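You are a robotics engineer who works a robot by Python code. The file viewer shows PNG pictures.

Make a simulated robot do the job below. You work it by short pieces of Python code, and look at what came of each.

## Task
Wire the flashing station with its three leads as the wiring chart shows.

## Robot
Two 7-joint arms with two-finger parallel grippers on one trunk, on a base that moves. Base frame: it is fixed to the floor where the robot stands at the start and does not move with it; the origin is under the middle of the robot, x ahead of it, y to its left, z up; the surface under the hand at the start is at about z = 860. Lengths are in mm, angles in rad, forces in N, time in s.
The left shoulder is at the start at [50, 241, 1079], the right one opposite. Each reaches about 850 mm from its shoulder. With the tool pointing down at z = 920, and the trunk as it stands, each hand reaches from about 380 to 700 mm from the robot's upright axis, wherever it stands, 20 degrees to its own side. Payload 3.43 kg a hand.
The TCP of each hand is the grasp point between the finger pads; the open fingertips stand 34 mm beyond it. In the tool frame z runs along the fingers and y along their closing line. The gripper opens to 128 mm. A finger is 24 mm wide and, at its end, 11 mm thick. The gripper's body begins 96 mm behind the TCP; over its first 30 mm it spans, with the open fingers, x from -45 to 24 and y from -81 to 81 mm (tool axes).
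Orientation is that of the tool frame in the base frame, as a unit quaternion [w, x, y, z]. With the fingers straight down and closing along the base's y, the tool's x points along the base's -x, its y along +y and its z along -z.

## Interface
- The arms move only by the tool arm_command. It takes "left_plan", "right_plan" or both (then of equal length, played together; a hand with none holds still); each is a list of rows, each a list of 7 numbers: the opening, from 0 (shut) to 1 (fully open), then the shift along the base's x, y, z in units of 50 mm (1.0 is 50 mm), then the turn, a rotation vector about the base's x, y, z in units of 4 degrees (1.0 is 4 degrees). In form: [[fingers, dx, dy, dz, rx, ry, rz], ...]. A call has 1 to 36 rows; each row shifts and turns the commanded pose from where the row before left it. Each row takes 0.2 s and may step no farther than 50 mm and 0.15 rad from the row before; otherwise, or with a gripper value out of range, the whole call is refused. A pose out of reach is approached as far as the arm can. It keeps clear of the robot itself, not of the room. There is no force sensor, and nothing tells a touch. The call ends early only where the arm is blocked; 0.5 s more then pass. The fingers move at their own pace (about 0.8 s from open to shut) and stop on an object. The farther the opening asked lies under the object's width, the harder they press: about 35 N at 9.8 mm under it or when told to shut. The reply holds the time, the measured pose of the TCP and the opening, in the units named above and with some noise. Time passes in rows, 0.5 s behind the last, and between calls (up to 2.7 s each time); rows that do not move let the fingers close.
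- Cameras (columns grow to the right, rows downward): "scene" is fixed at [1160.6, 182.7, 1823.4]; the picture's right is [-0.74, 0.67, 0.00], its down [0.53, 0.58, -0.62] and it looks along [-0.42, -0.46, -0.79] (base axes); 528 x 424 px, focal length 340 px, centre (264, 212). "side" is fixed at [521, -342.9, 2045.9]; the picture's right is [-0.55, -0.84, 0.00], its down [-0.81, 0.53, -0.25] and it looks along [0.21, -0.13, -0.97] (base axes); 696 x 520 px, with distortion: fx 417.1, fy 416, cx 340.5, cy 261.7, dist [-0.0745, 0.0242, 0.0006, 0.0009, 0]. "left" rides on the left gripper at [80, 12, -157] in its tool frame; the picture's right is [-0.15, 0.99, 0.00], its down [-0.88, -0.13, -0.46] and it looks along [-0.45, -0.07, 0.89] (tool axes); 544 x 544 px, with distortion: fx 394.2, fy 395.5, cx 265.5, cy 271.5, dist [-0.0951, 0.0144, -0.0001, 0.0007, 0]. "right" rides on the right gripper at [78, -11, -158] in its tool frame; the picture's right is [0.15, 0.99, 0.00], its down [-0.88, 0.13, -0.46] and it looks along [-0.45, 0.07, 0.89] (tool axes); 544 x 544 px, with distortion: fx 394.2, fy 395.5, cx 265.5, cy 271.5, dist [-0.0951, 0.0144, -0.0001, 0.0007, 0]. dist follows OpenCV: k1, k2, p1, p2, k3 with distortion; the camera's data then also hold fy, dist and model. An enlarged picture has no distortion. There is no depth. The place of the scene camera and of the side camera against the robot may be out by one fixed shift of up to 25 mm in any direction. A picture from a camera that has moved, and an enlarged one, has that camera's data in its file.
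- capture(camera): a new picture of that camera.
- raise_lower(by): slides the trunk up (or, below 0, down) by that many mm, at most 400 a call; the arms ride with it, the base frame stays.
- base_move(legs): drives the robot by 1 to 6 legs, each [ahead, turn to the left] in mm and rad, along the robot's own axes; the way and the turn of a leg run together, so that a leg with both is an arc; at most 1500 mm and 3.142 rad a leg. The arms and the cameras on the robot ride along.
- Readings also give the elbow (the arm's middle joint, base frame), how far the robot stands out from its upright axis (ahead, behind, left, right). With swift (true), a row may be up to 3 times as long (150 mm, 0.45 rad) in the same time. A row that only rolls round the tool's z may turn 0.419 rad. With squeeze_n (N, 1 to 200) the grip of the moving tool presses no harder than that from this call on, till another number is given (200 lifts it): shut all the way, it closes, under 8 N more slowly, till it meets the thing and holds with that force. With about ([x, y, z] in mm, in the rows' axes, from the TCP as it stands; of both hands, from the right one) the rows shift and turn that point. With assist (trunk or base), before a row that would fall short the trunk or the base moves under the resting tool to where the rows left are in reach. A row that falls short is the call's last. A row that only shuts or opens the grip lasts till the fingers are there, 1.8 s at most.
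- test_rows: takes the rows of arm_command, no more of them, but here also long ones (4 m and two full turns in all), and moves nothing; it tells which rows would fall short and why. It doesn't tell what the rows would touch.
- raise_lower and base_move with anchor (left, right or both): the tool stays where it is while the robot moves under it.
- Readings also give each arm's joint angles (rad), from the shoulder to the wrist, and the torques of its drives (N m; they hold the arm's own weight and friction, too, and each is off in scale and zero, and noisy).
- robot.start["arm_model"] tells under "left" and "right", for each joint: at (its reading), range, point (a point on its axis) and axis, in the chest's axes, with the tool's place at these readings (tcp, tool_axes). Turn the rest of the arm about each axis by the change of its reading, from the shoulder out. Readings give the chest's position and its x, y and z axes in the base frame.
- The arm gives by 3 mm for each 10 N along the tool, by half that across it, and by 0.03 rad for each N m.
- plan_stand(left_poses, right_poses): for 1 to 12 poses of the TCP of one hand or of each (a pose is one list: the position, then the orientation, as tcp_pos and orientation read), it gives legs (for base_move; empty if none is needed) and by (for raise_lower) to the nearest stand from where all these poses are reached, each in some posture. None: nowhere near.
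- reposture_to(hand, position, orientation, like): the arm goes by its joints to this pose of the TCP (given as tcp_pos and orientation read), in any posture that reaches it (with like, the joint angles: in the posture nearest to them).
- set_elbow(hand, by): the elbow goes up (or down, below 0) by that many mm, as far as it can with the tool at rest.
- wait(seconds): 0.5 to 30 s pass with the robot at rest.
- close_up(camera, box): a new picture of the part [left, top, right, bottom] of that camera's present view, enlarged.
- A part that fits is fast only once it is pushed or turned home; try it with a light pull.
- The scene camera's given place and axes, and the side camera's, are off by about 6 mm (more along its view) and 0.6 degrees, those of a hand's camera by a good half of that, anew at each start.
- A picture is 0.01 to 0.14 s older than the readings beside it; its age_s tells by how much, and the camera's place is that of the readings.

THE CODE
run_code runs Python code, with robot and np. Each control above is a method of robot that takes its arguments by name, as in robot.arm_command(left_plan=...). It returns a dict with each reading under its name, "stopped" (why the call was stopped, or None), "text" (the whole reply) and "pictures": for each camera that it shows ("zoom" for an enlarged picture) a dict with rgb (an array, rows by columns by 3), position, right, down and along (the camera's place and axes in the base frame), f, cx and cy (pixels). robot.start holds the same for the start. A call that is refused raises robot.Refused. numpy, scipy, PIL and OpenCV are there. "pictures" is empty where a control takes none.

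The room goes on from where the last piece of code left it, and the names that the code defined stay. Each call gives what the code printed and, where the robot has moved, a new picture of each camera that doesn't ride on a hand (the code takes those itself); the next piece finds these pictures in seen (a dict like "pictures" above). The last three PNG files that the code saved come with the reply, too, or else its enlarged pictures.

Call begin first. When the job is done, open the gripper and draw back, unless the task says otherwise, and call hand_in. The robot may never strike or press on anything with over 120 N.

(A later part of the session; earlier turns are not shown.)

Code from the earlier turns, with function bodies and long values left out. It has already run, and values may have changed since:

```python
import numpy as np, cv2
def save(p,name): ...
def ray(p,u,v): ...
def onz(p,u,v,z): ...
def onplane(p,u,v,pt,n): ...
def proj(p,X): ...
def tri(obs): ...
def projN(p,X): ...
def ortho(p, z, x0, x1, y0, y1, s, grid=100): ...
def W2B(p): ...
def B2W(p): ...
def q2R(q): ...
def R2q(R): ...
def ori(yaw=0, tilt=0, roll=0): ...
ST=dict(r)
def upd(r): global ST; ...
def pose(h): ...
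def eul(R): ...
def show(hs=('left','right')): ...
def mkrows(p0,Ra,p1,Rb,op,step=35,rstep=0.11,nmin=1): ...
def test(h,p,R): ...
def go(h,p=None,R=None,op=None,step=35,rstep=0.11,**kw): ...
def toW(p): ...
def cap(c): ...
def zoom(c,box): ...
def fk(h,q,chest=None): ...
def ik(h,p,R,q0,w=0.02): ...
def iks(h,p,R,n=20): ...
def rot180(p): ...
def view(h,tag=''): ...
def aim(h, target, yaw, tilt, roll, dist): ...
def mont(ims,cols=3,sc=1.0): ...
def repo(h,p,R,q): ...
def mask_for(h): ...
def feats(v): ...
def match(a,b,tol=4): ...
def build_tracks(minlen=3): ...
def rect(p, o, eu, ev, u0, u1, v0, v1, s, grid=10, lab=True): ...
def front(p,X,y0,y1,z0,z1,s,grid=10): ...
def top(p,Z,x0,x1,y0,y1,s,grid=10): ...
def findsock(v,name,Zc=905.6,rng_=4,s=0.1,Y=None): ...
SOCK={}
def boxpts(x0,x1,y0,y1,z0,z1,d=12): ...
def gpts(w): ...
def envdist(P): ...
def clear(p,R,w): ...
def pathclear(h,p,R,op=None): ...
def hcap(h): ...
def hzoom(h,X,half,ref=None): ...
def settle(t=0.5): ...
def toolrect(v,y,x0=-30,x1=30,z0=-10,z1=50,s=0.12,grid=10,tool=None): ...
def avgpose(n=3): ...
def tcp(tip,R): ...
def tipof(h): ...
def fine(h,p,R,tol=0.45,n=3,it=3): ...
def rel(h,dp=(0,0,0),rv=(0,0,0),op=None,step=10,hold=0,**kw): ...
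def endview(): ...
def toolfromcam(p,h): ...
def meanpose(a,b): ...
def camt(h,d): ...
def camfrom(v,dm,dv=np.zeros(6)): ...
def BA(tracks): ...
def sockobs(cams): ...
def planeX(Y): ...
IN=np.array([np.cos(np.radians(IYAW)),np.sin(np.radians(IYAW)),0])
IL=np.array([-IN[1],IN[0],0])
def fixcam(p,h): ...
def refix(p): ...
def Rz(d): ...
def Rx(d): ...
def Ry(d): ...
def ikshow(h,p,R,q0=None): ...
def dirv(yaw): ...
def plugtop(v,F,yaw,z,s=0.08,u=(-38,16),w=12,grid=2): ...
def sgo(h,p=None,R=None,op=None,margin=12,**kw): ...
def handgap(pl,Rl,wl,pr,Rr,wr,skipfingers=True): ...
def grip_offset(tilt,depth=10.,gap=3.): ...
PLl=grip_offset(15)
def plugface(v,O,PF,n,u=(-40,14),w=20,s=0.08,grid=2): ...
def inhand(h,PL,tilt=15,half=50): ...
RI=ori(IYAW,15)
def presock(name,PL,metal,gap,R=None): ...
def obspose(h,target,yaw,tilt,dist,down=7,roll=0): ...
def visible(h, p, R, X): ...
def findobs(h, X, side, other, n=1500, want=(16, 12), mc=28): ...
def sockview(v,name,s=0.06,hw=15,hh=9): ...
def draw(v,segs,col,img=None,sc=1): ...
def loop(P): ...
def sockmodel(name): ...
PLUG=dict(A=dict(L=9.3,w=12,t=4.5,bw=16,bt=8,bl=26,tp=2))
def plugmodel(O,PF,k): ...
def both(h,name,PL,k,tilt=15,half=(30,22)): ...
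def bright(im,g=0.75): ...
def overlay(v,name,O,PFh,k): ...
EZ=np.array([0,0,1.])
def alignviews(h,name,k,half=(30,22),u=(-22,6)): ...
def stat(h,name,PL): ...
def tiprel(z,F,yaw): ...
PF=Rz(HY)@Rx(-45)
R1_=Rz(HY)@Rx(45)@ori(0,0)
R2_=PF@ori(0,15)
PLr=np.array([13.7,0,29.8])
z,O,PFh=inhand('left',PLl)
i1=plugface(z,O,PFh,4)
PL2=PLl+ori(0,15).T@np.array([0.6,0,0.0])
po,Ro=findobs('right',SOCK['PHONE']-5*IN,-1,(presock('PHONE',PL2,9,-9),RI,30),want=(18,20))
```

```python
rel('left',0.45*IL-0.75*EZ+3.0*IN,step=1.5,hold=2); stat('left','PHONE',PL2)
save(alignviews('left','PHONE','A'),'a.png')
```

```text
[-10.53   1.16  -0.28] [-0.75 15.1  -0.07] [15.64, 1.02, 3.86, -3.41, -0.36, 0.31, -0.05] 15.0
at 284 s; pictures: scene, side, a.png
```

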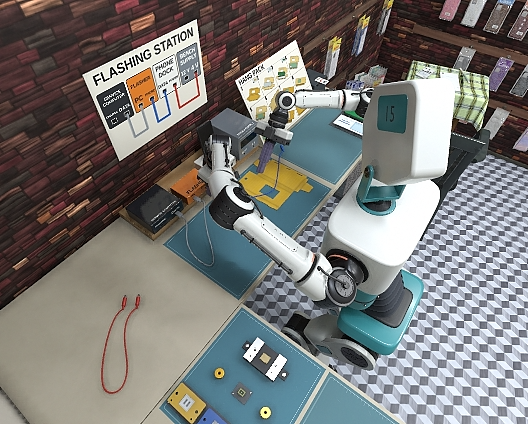

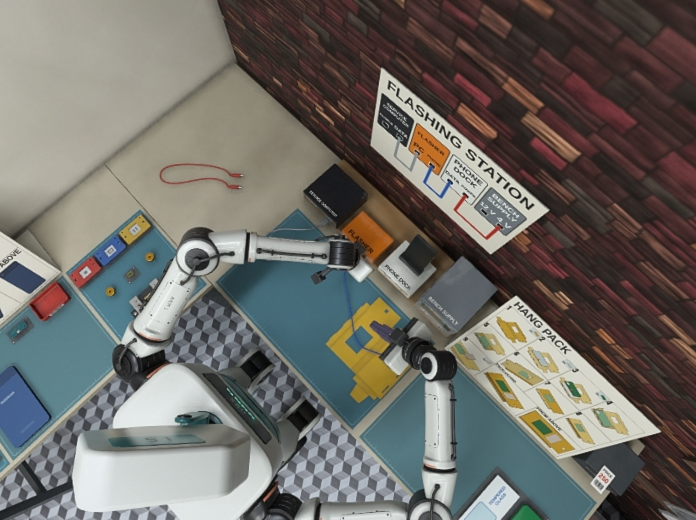

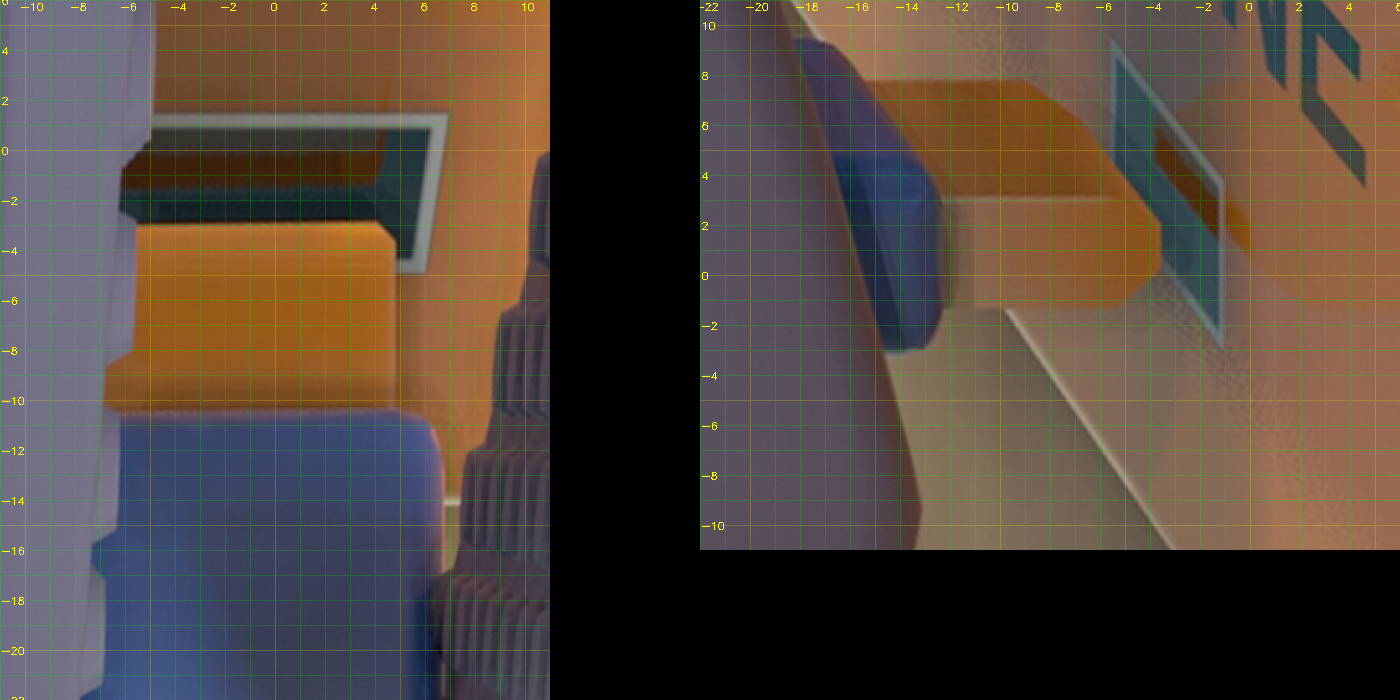

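```python
rel('left',-0.45*IL+0.1*EZ+1.2*IN,step=1.5,hold=2); stat('left','PHONE',PL2)
save(alignviews('left','PHONE','A'),'a.png')
```

```text
[-9.31  1.11 -1.68] [-0.75 15.1  -0.07] [16.04, -0.04, 4.04, -3.49, -0.4, 0.37, -0.02] 15.0
at 285 s; pictures: scene, side, a.png
```

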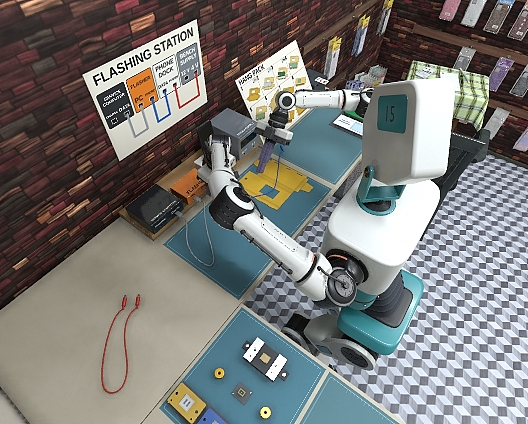

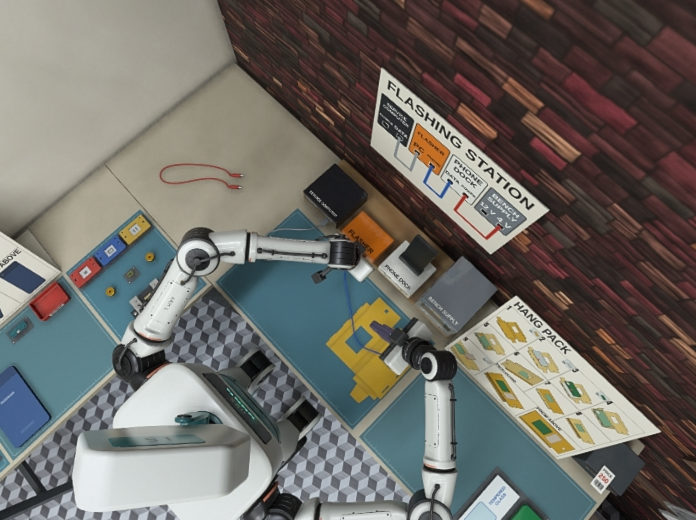

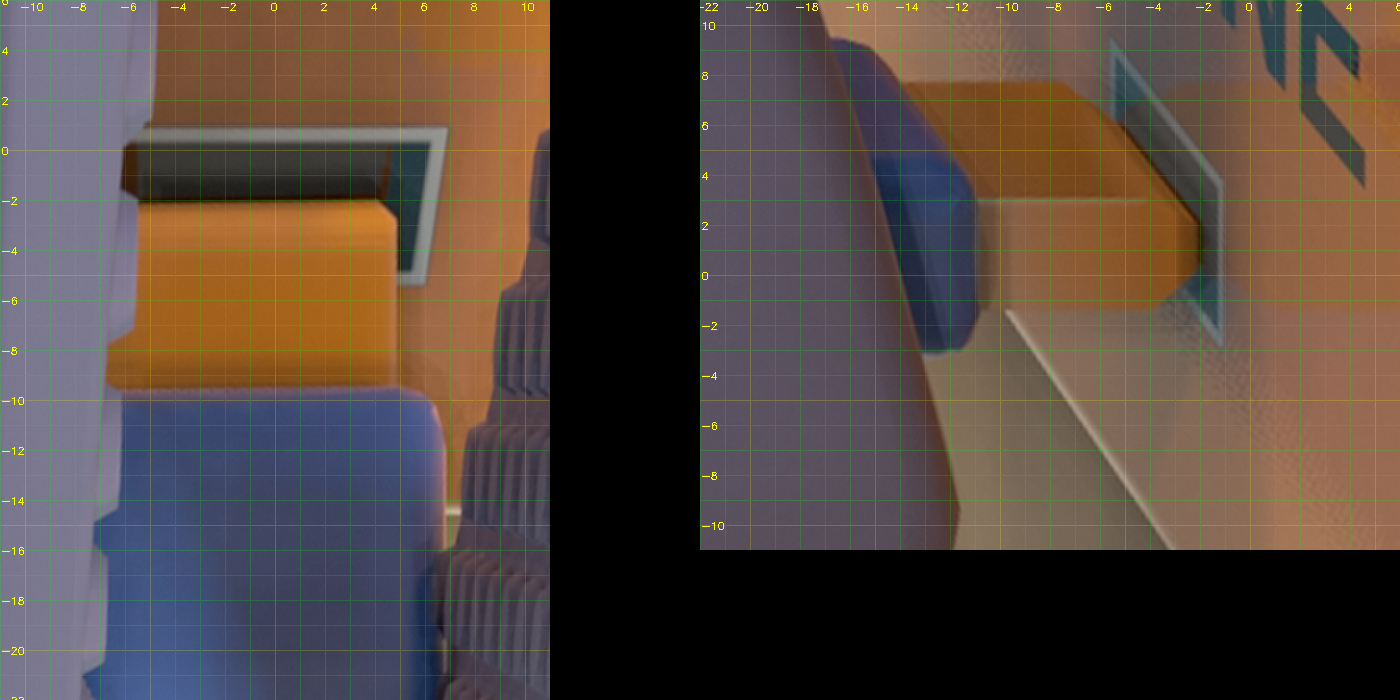

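```python
rel('left',-0.5*IL+0.2*EZ+1*IN,step=1.0)
rel('left',4*IN,step=1.0,hold=1); stat('left','PHONE',PL2); i1=alignviews('left','PHONE','A')
rel('left',4*IN,step=1.0,hold=1); stat('left','PHONE',PL2)
save(np.vstack([i1,alignviews('left','PHONE','A')]),'a.png')
```

```text
[-7.58  0.    0.01] [-1.   14.85 -0.1 ] [16.0, 0.78, 4.3, -4.56, -0.84, 1.0, -0.05] 15.0
[-6.14  0.06 -0.24] [-0.71 14.47  0.31] [16.6, 0.53, 4.42, -5.39, -1.15, 2.0, -0.06] 15.0
at 288 s; pictures: scene, side, a.png
```

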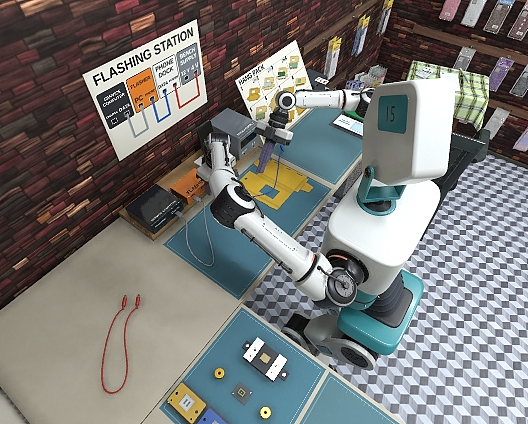

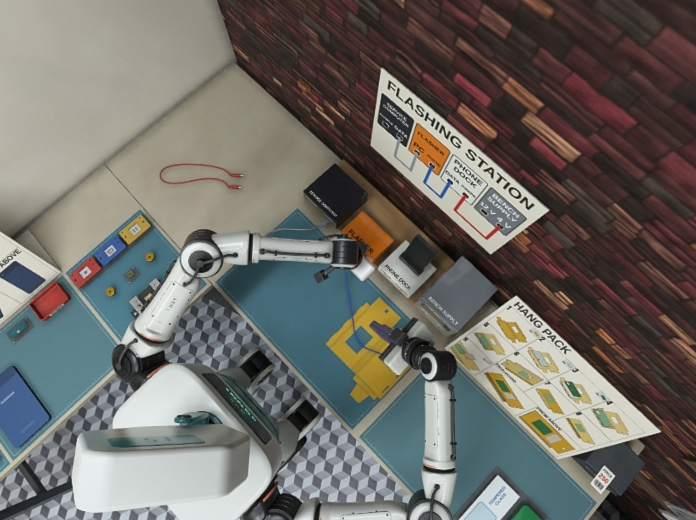

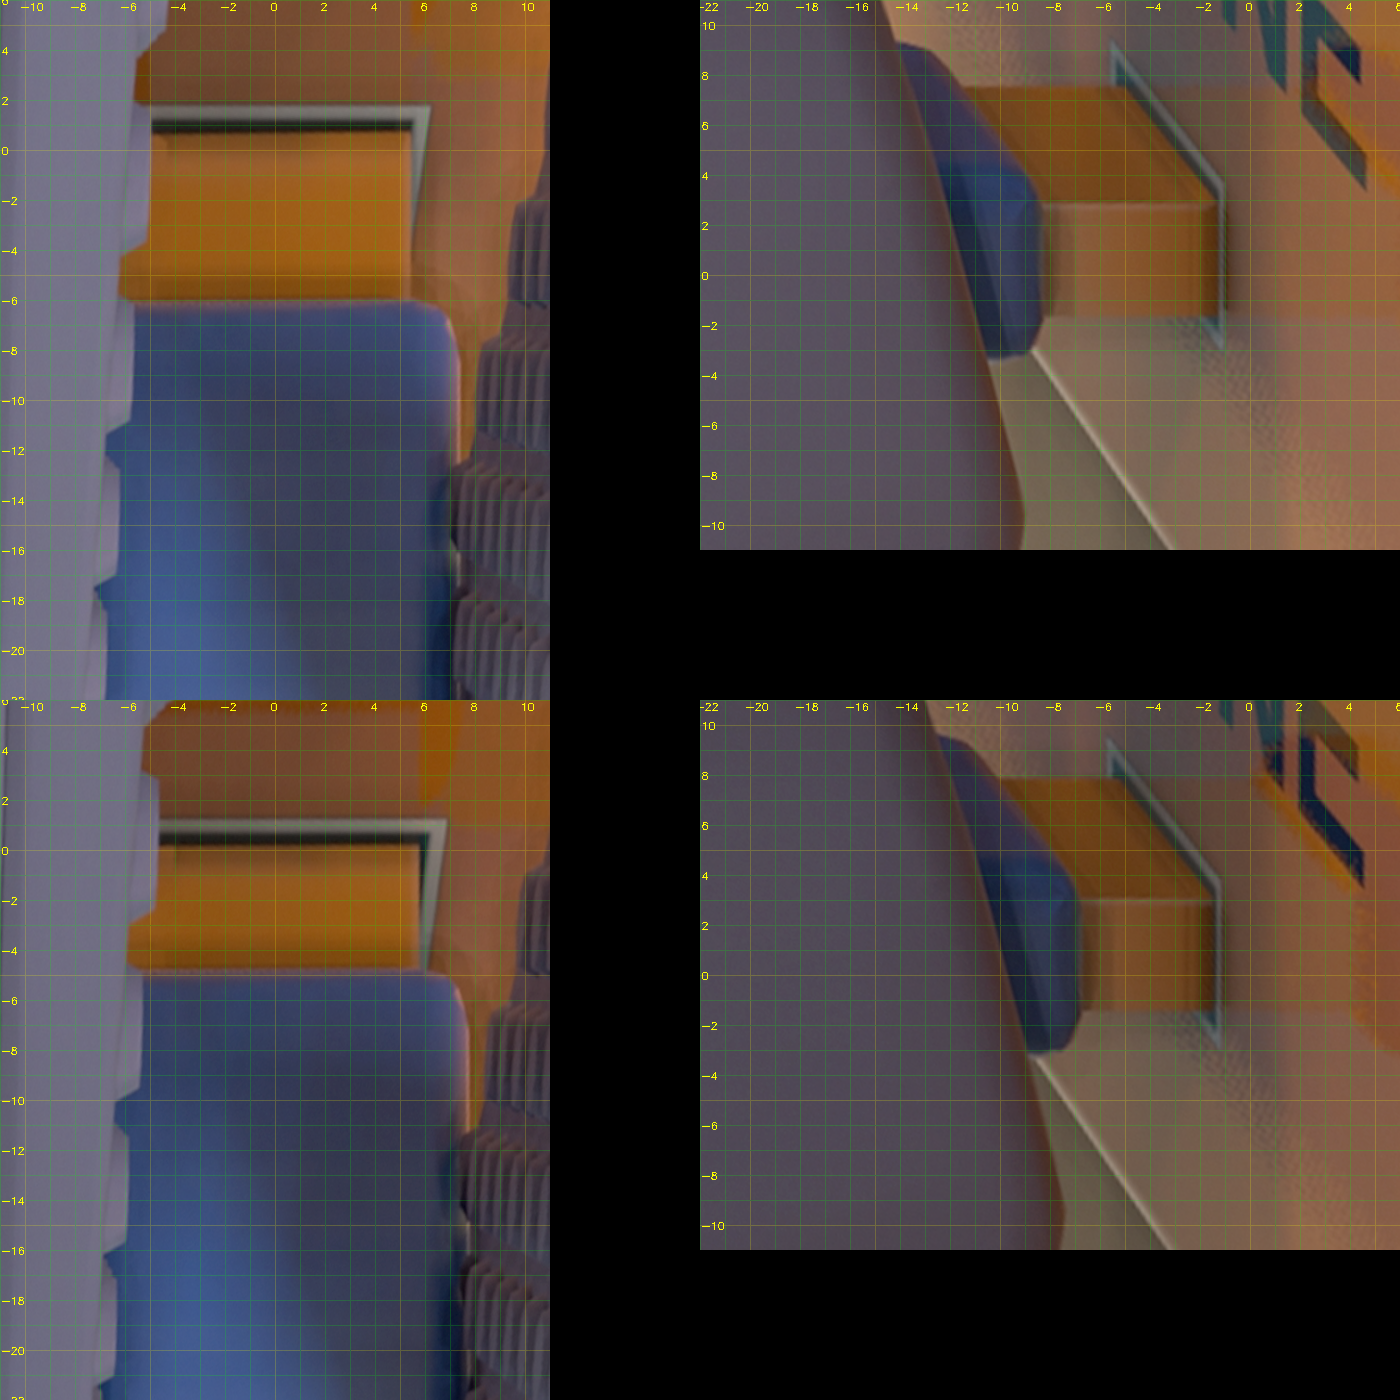

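```python
rel('left',4*IN,step=1.0,hold=1); stat('left','PHONE',PL2); i1=alignviews('left','PHONE','A')
rel('left',4*IN,step=1.0,hold=1); stat('left','PHONE',PL2)
save(np.vstack([i1,alignviews('left','PHONE','A')]),'a.png')
```

```text
[-3.61  0.06 -0.18] [-0.73 14.14  0.18] [17.31, 1.11, 4.32, -7.01, -1.99, 2.98, -0.11] 15.0
[-0.88 -1.53  0.02] [-0.73 14.14  0.18] [17.06, 1.43, 3.98, -6.74, -2.09, 3.07, -0.05] 15.0
at 290 s; pictures: scene, side, a.png
```

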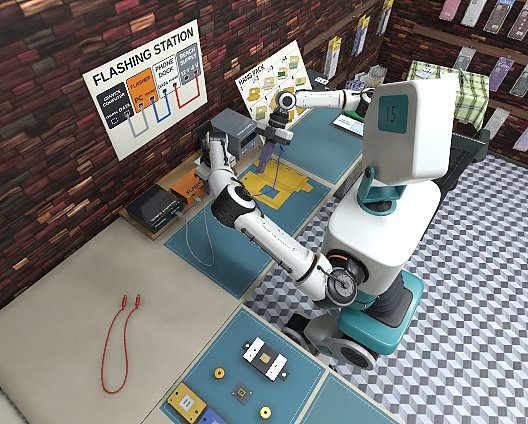

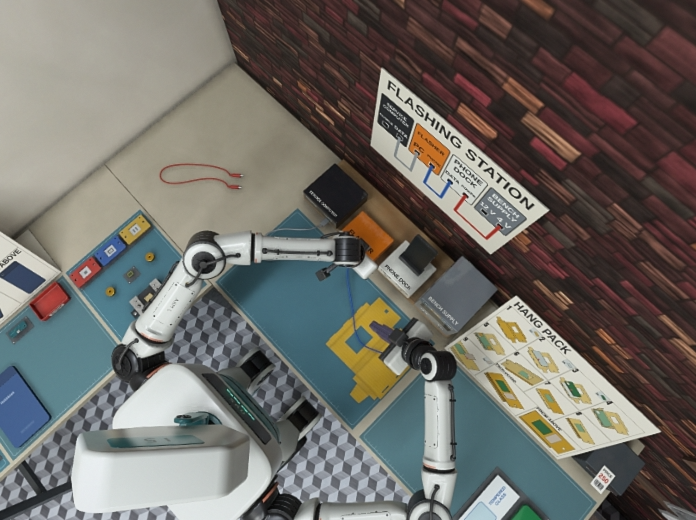

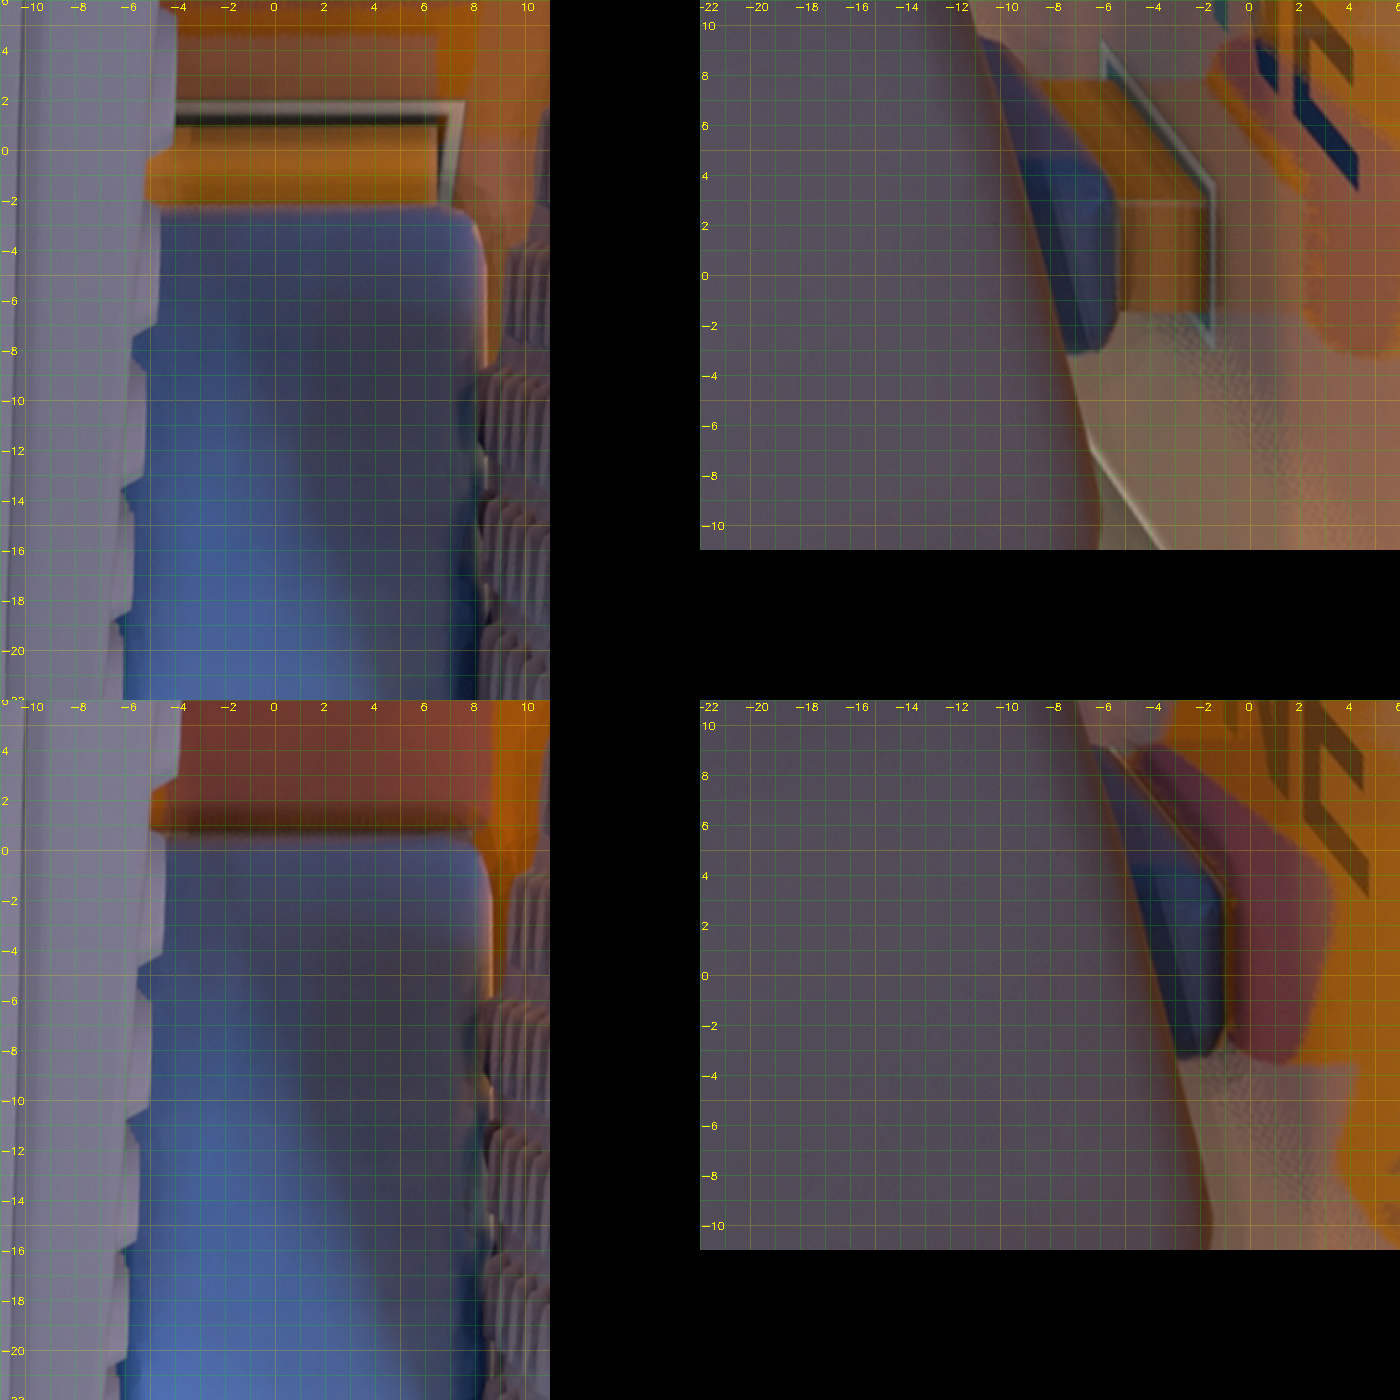

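```python
rel('left',1.2*IN,step=1.0,hold=1); stat('left','PHONE',PL2)
rel('left',-7*IN,step=1.5,hold=1); stat('left','PHONE',PL2)
rel('left',-2.5*IN,step=1.0,hold=1); stat('left','PHONE',PL2); i1=alignviews('left','PHONE','A')
rel('left',2.5*IN,step=1.0,hold=1); stat('left','PHONE',PL2); rel('left',op=0.2,hold=2)
rel('left',-3*IN,step=3); rel('left',-45*RI[:,2],step=9)
zb=hzoom('right',SOCK['PHONE']-20*IN,40)
sgo('left',[200,-200,1040],ori(-10,20))
sgo('right',[200,-560,1010],ori(30,15),op=1.0)
R=ori(-25,0); sgo('right',tcp([250,-655,925],R),R); settle(); show()
v=hcap('right'); z=hzoom('right',[265,-655,872],70,v)
save(i1,'a.png'); save(mont([bright(rot180(zb)),rot180(v),top(z,872,225,310,-700,-620,0.15,10)],3),'b.png')
```

```text
[-0.84 -1.53  0.06] [-0.87 13.99  0.38] [17.49, 1.47, 4.02, -7.21, -2.28, 3.69, -0.08] 15.0
[-0.81 -1.42 -0.1 ] [-0.63 14.8   0.27] [16.06, 0.4, 5.03, -4.57, -0.44, 1.07, -0.13] 15.0
[-0.81 -1.46 -0.  ] [-0.79 15.28  0.24] [15.51, -0.75, 5.26, -2.64, 0.4, 0.26, -0.08] 15.0
[-0.88 -1.5  -0.07] [-0.8  14.88  0.2 ] [15.95, -0.6, 5.09, -3.66, -0.25, 1.03, -0.08] 15.0
left p [ 201.09 -199.91 1039.2 ] yaw,tilt,roll [-9.94 20.11 -0.25] w 25.9 q [ 2.48  0.59 -2.13  1.81  2.02 -1.22  0.85] elb [ -63.52   54.43 1278.9 ]
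right p [ 250.66 -653.92  959.8 ] yaw,tilt,roll [-24.86  -0.21  -0.27] w 128.0 q [ 2.14  0.7  -2.13  1.32  2.02 -1.53  0.92] elb [ -19.91 -777.54 1202.2 ]
at 304 s; pictures: scene, side, a.png, b.png
```

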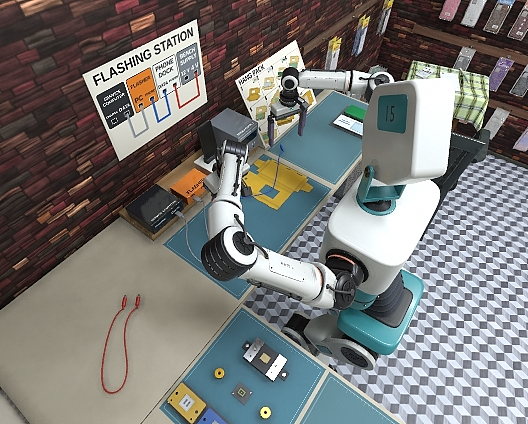

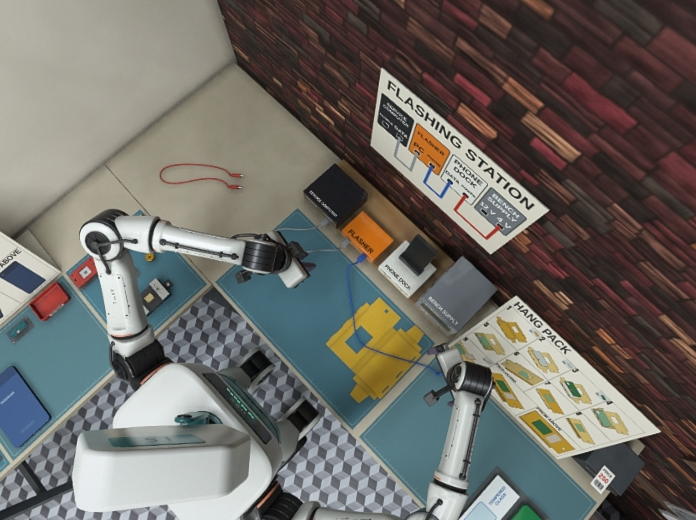

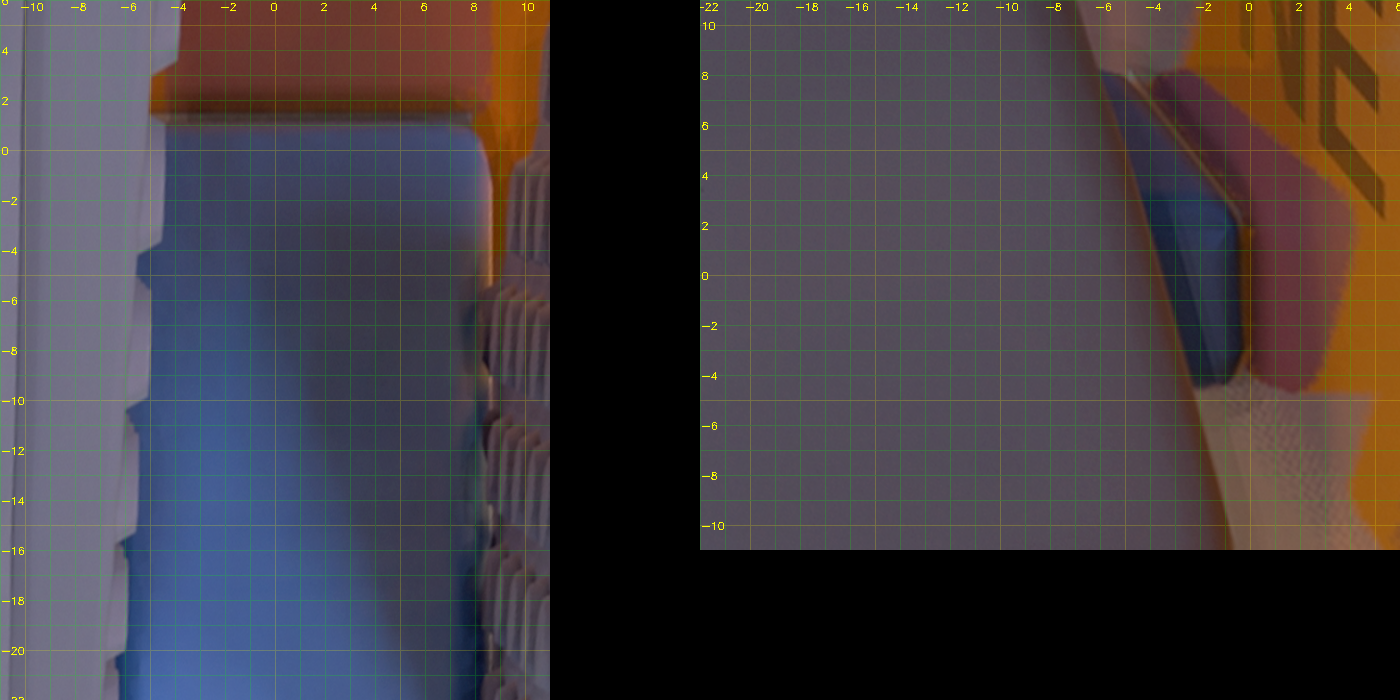

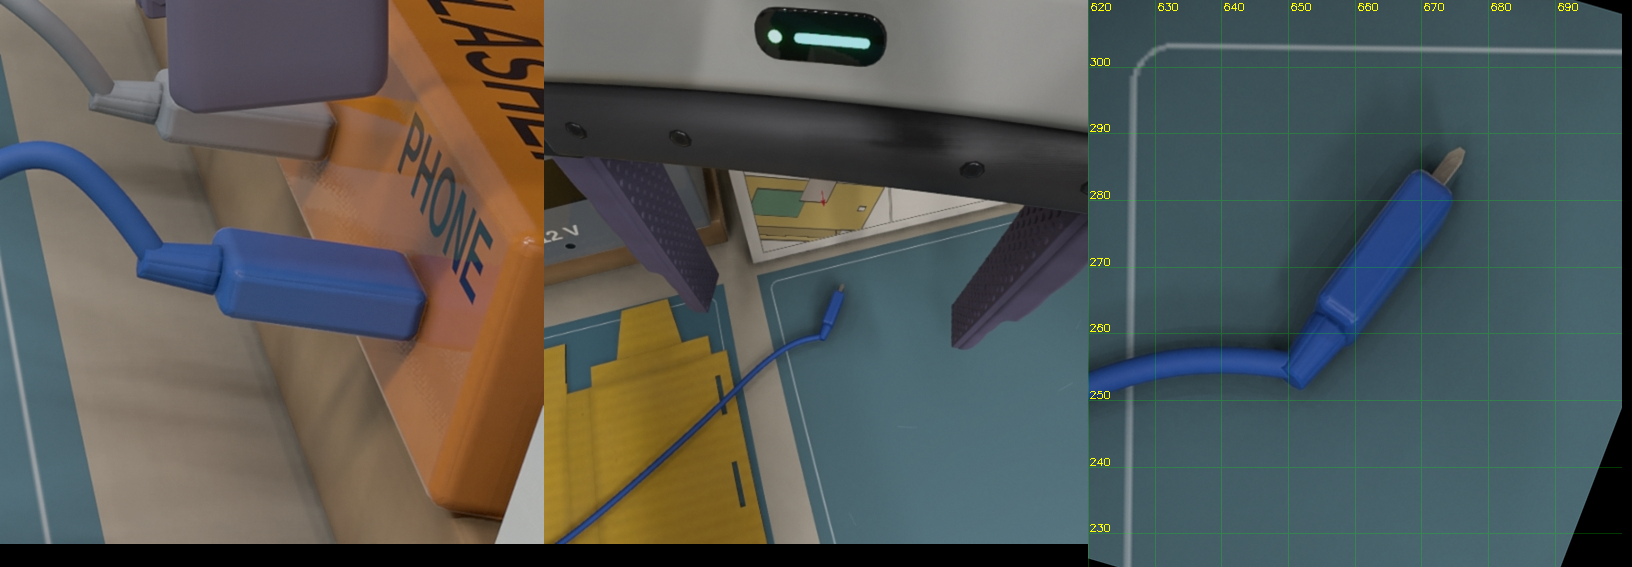

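```python
F=np.array([282.4,-672.0,0]); yaw=-37; ax,nl=dirv(yaw); zt=z
p,R=aim('right',F+[0,0,868]-8*ax,25,30,0,280); print(p,pathclear('right',p,R)); sgo('right',p,R); settle()
zs=hzoom('right',F+[0,0,868]-8*ax,45)
sd=np.sign((zs['position']-F)@nl); print(sd)
save(mont([plugtop(zt,F,yaw,872),plugtop(zs,F,yaw,872),rect(zs,F+sd*3.75*nl,ax,[0,0,1],-38,16,856,880,0.08,2),rect(zs,F+sd*1.3*nl,ax,[0,0,1],-38,16,856,880,0.08,2)],2),'a.png')
```

```text
[ 210.47 -701.99  941.89] (45.9, 'finger', 'table')
-1.0
at 307 s; pictures: scene, side, a.png
```

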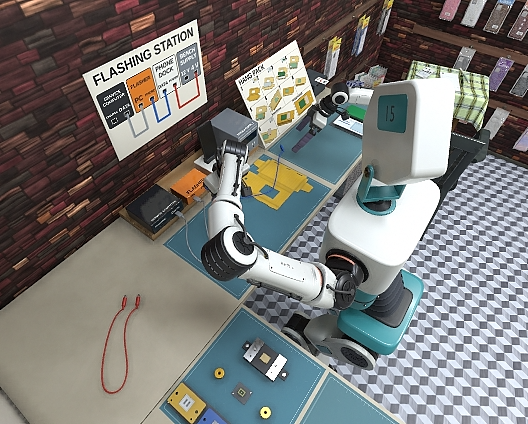

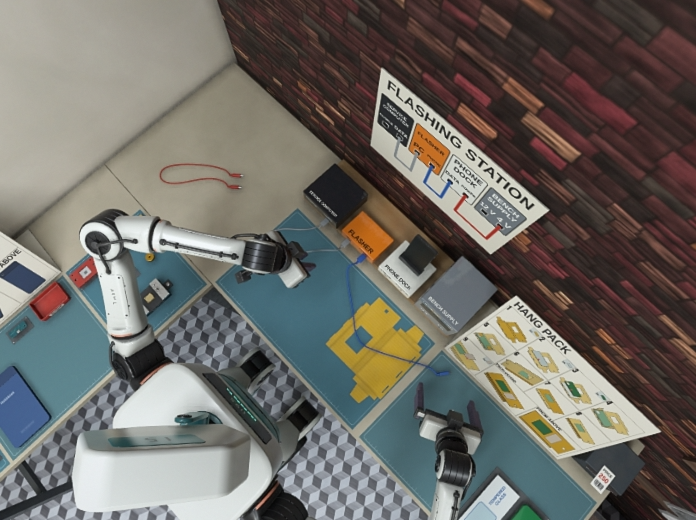

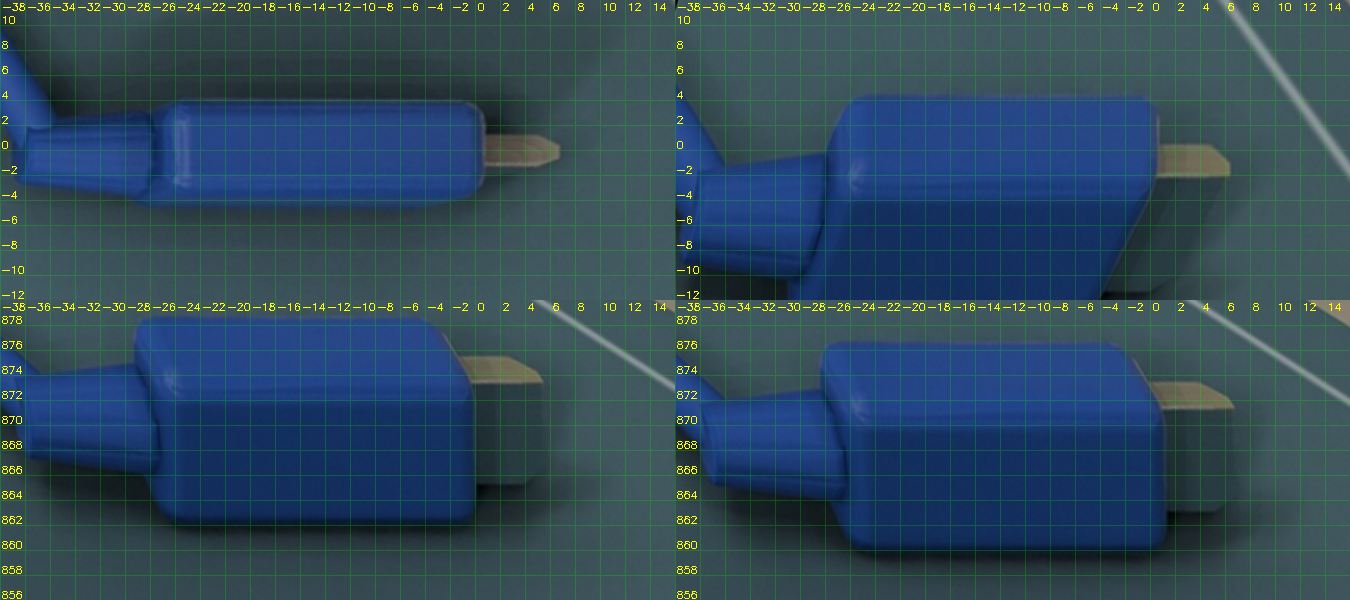

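```python
PLUG['C']=dict(L=6.5,w=8.3,t=2.5,bw=12,bt=8,bl=26,tp=1.5)
F=F+0.4*ax; R=ori(yaw,0)
sgo('right',tcp(F-10*ax+[0,0,915],R),R,op=0.18); settle()
sgo('right',tcp(F+13.2*ax+[0,0,884],R),R,margin=4,step=10); settle(); show(['right']); print(ST['right_joint torques'])
z=hzoom('right',F+[0,0,868]-8*ax,45); tiprel(z,F,yaw)
save(mont([plugtop(z,F,yaw,873),plugtop(z,F,yaw,871.2),rot180(hcap('right'))],2),'a.png')
```

```text
right p [ 292.54 -680.85  919.1 ] yaw,tilt,roll [-37.21  -0.06  -0.1 ] w 22.5 q [ 2.    0.65 -2.14  1.1   2.01 -1.47  0.99] elb [   6.83 -757.58 1176.1 ]
[20.63, -2.2, 4.04, -1.81, -0.02, -0.02, 0.07]
fingertip along/left/z 13.06 -0.8 884.69
at 311 s; pictures: scene, side, a.png
```

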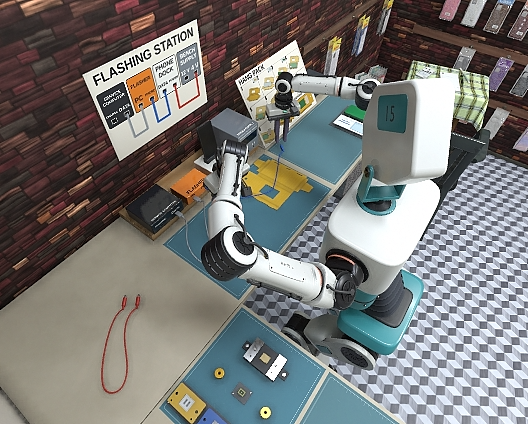

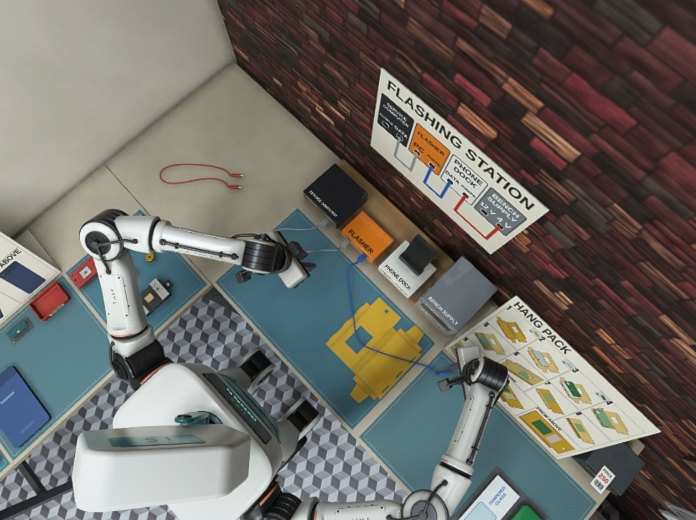

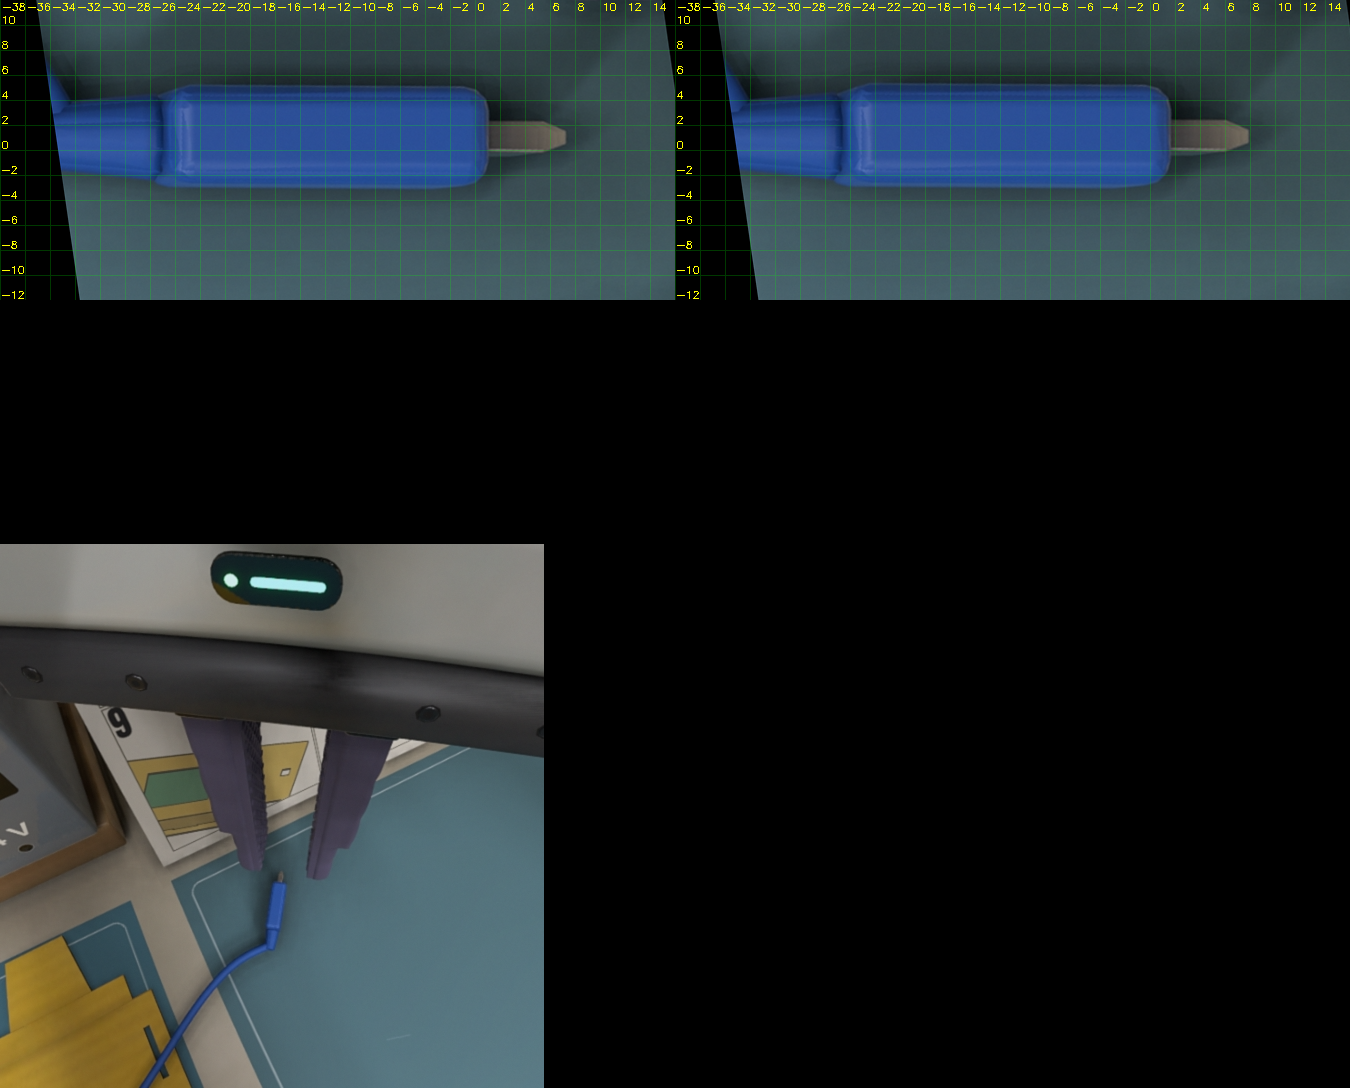

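```python
rel('right',0.55*ax+1.8*nl+[0,0,-21.2],step=5,hold=1)
z=hzoom('right',F+[0,0,868]-8*ax,45); tiprel(z,F,yaw); print(ST['right_joint torques'])
save(plugtop(z,F,yaw,871.2,s=0.06),'a.png')
```

```text
fingertip along/left/z 13.93 0.89 861.69
[20.38, -2.97, 4.15, -1.76, -0.08, 0.03, 0.1]
at 313 s; pictures: scene, side, a.png
```

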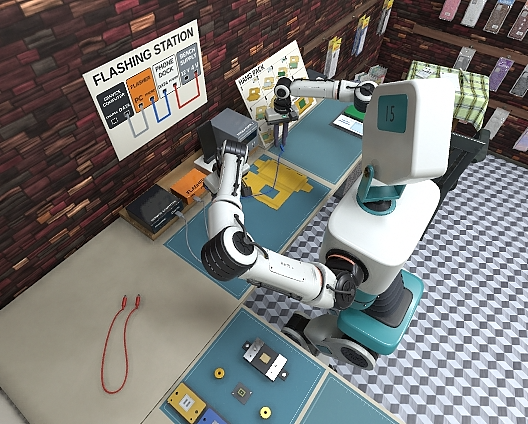

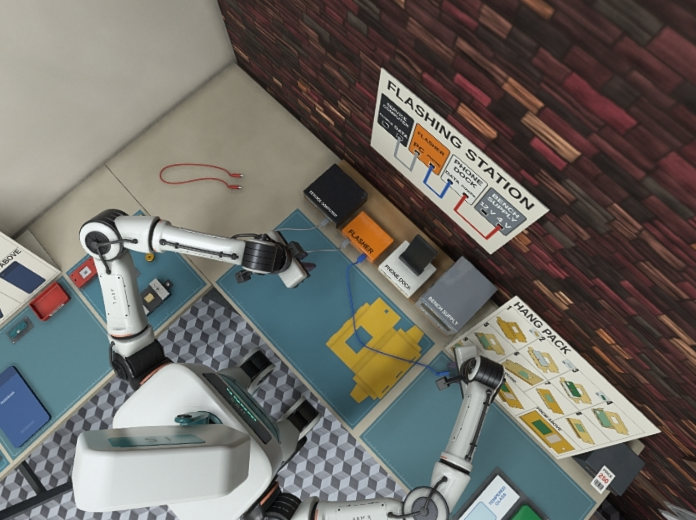

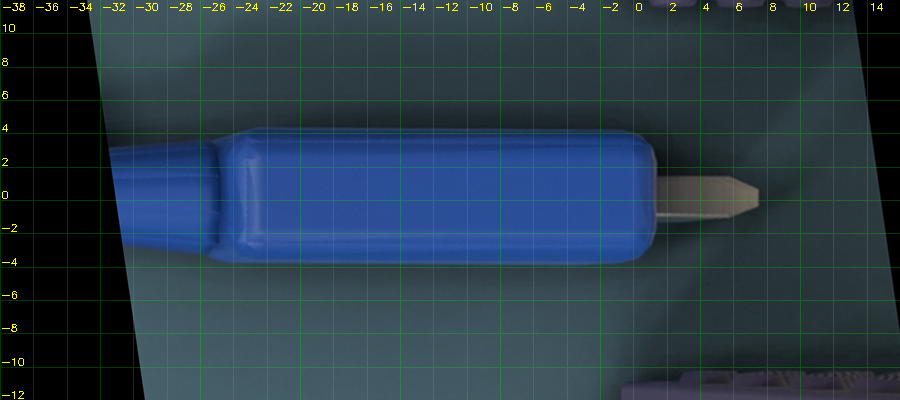

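```python
rel('right',-0.3*ax-0.5*nl,hold=1); rel('right',op=0.05,hold=2); rel('right',op=0.0,hold=3); print(ST['right_gripper_width'])
assert 0.5<ST['right_gripper_width']<3
rel('right',[-5,0,25],step=6,hold=1); print(ST['right_gripper_width'])
t,R=pose('right'); save(mont([rot180(hzoom('right',t+R@np.array([25,0,30]),50)),zoom('scene',[255,115,315,175])['rgb']],2),'a.png')
```

```text
1.5
1.5
at 317 s; pictures: scene, side, a.png
```

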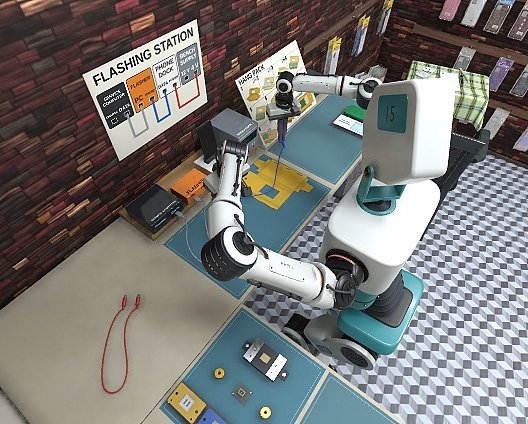

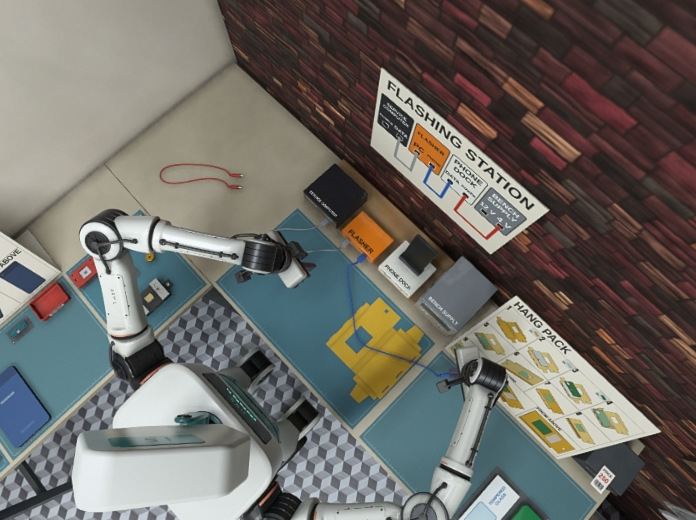

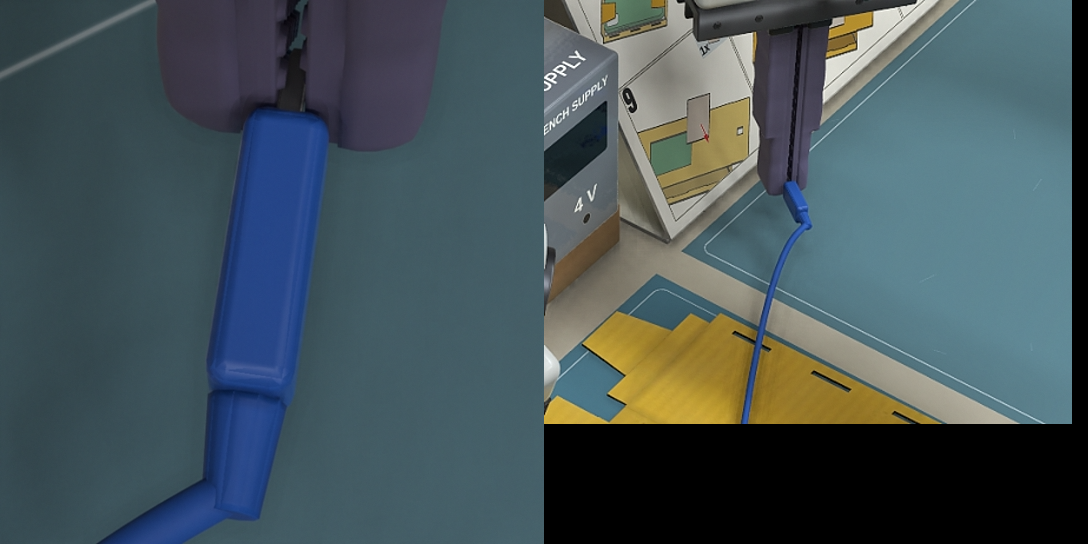

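```python
HY=-8; HP=np.array([240,-400,975.]); PF=Rz(HY)@Rx(-45)
R1_=Rz(HY)@Rx(45)@ori(0,0); R2_=PF@ori(0,15); PLr=np.array([13.2,0,30.0]); pr_=HP-R1_@PLr; pl_=HP-R2_@PLl
print(handgap(pl_,R2_,36,pr_,R1_,4)); ikshow('right',pr_,R1_); ikshow('left',pl_,R2_)
sgo('left',pl_-120*R2_[:,2],R2_,op=0.27)
sgo('right',[245,-600,990],ori(-20,0),step=10,rstep=0.06,margin=8)
sgo('right',pr_,R1_,step=10,rstep=0.06); settle()
sgo('left',pl_-35*R2_[:,2],R2_,step=15); settle(); show()
z=hzoom('left',HP-10*PF[:,0],55); t,R=z['tool']; O=t+35*R[:,2]+R@PLl
print('by right',PF.T@(pose('right')[0]+pose('right')[1]@PLr-O))
save(mont([plugface(z,O,PF,4),rot180(hcap('left'))],2),'a.png')
```

```text
(61.2, 'body', 'body')
   right [ 1.43  0.68 -1.08  1.52  1.89 -1.32  0.96] err 0.0 margin 0.69 elbow [  15. -771. 1052.] wrist [ 227. -588. 1163.] (55.3, 'body', 'sup')
   left [ 1.43  0.52 -1.14  1.69  1.66 -1.14  1.09] err 0.0 margin 0.83 elbow [  42.   32. 1047.] wrist [ 181. -213. 1152.] (86.8, 'finger', 'table')
left p [ 212.76 -358.34 1016.2 ] yaw,tilt,roll [ -8.08  15.02 -45.29] w 35.0 q [ 2.07  0.61 -1.93  1.72  2.33 -0.7   0.8 ] elb [   5.49   55.65 1198.3 ]
right p [ 250.08 -424.77  996.6 ] yaw,tilt,roll [-8.15 -0.33 45.19] w 1.5 q [ 1.88  0.73 -1.77  1.52  2.35 -1.01  0.74] elb [  -2.26 -785.   1152.7 ]
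by right [ 0.45  0.18 -0.25]
at 328 s; pictures: scene, side, a.png
```

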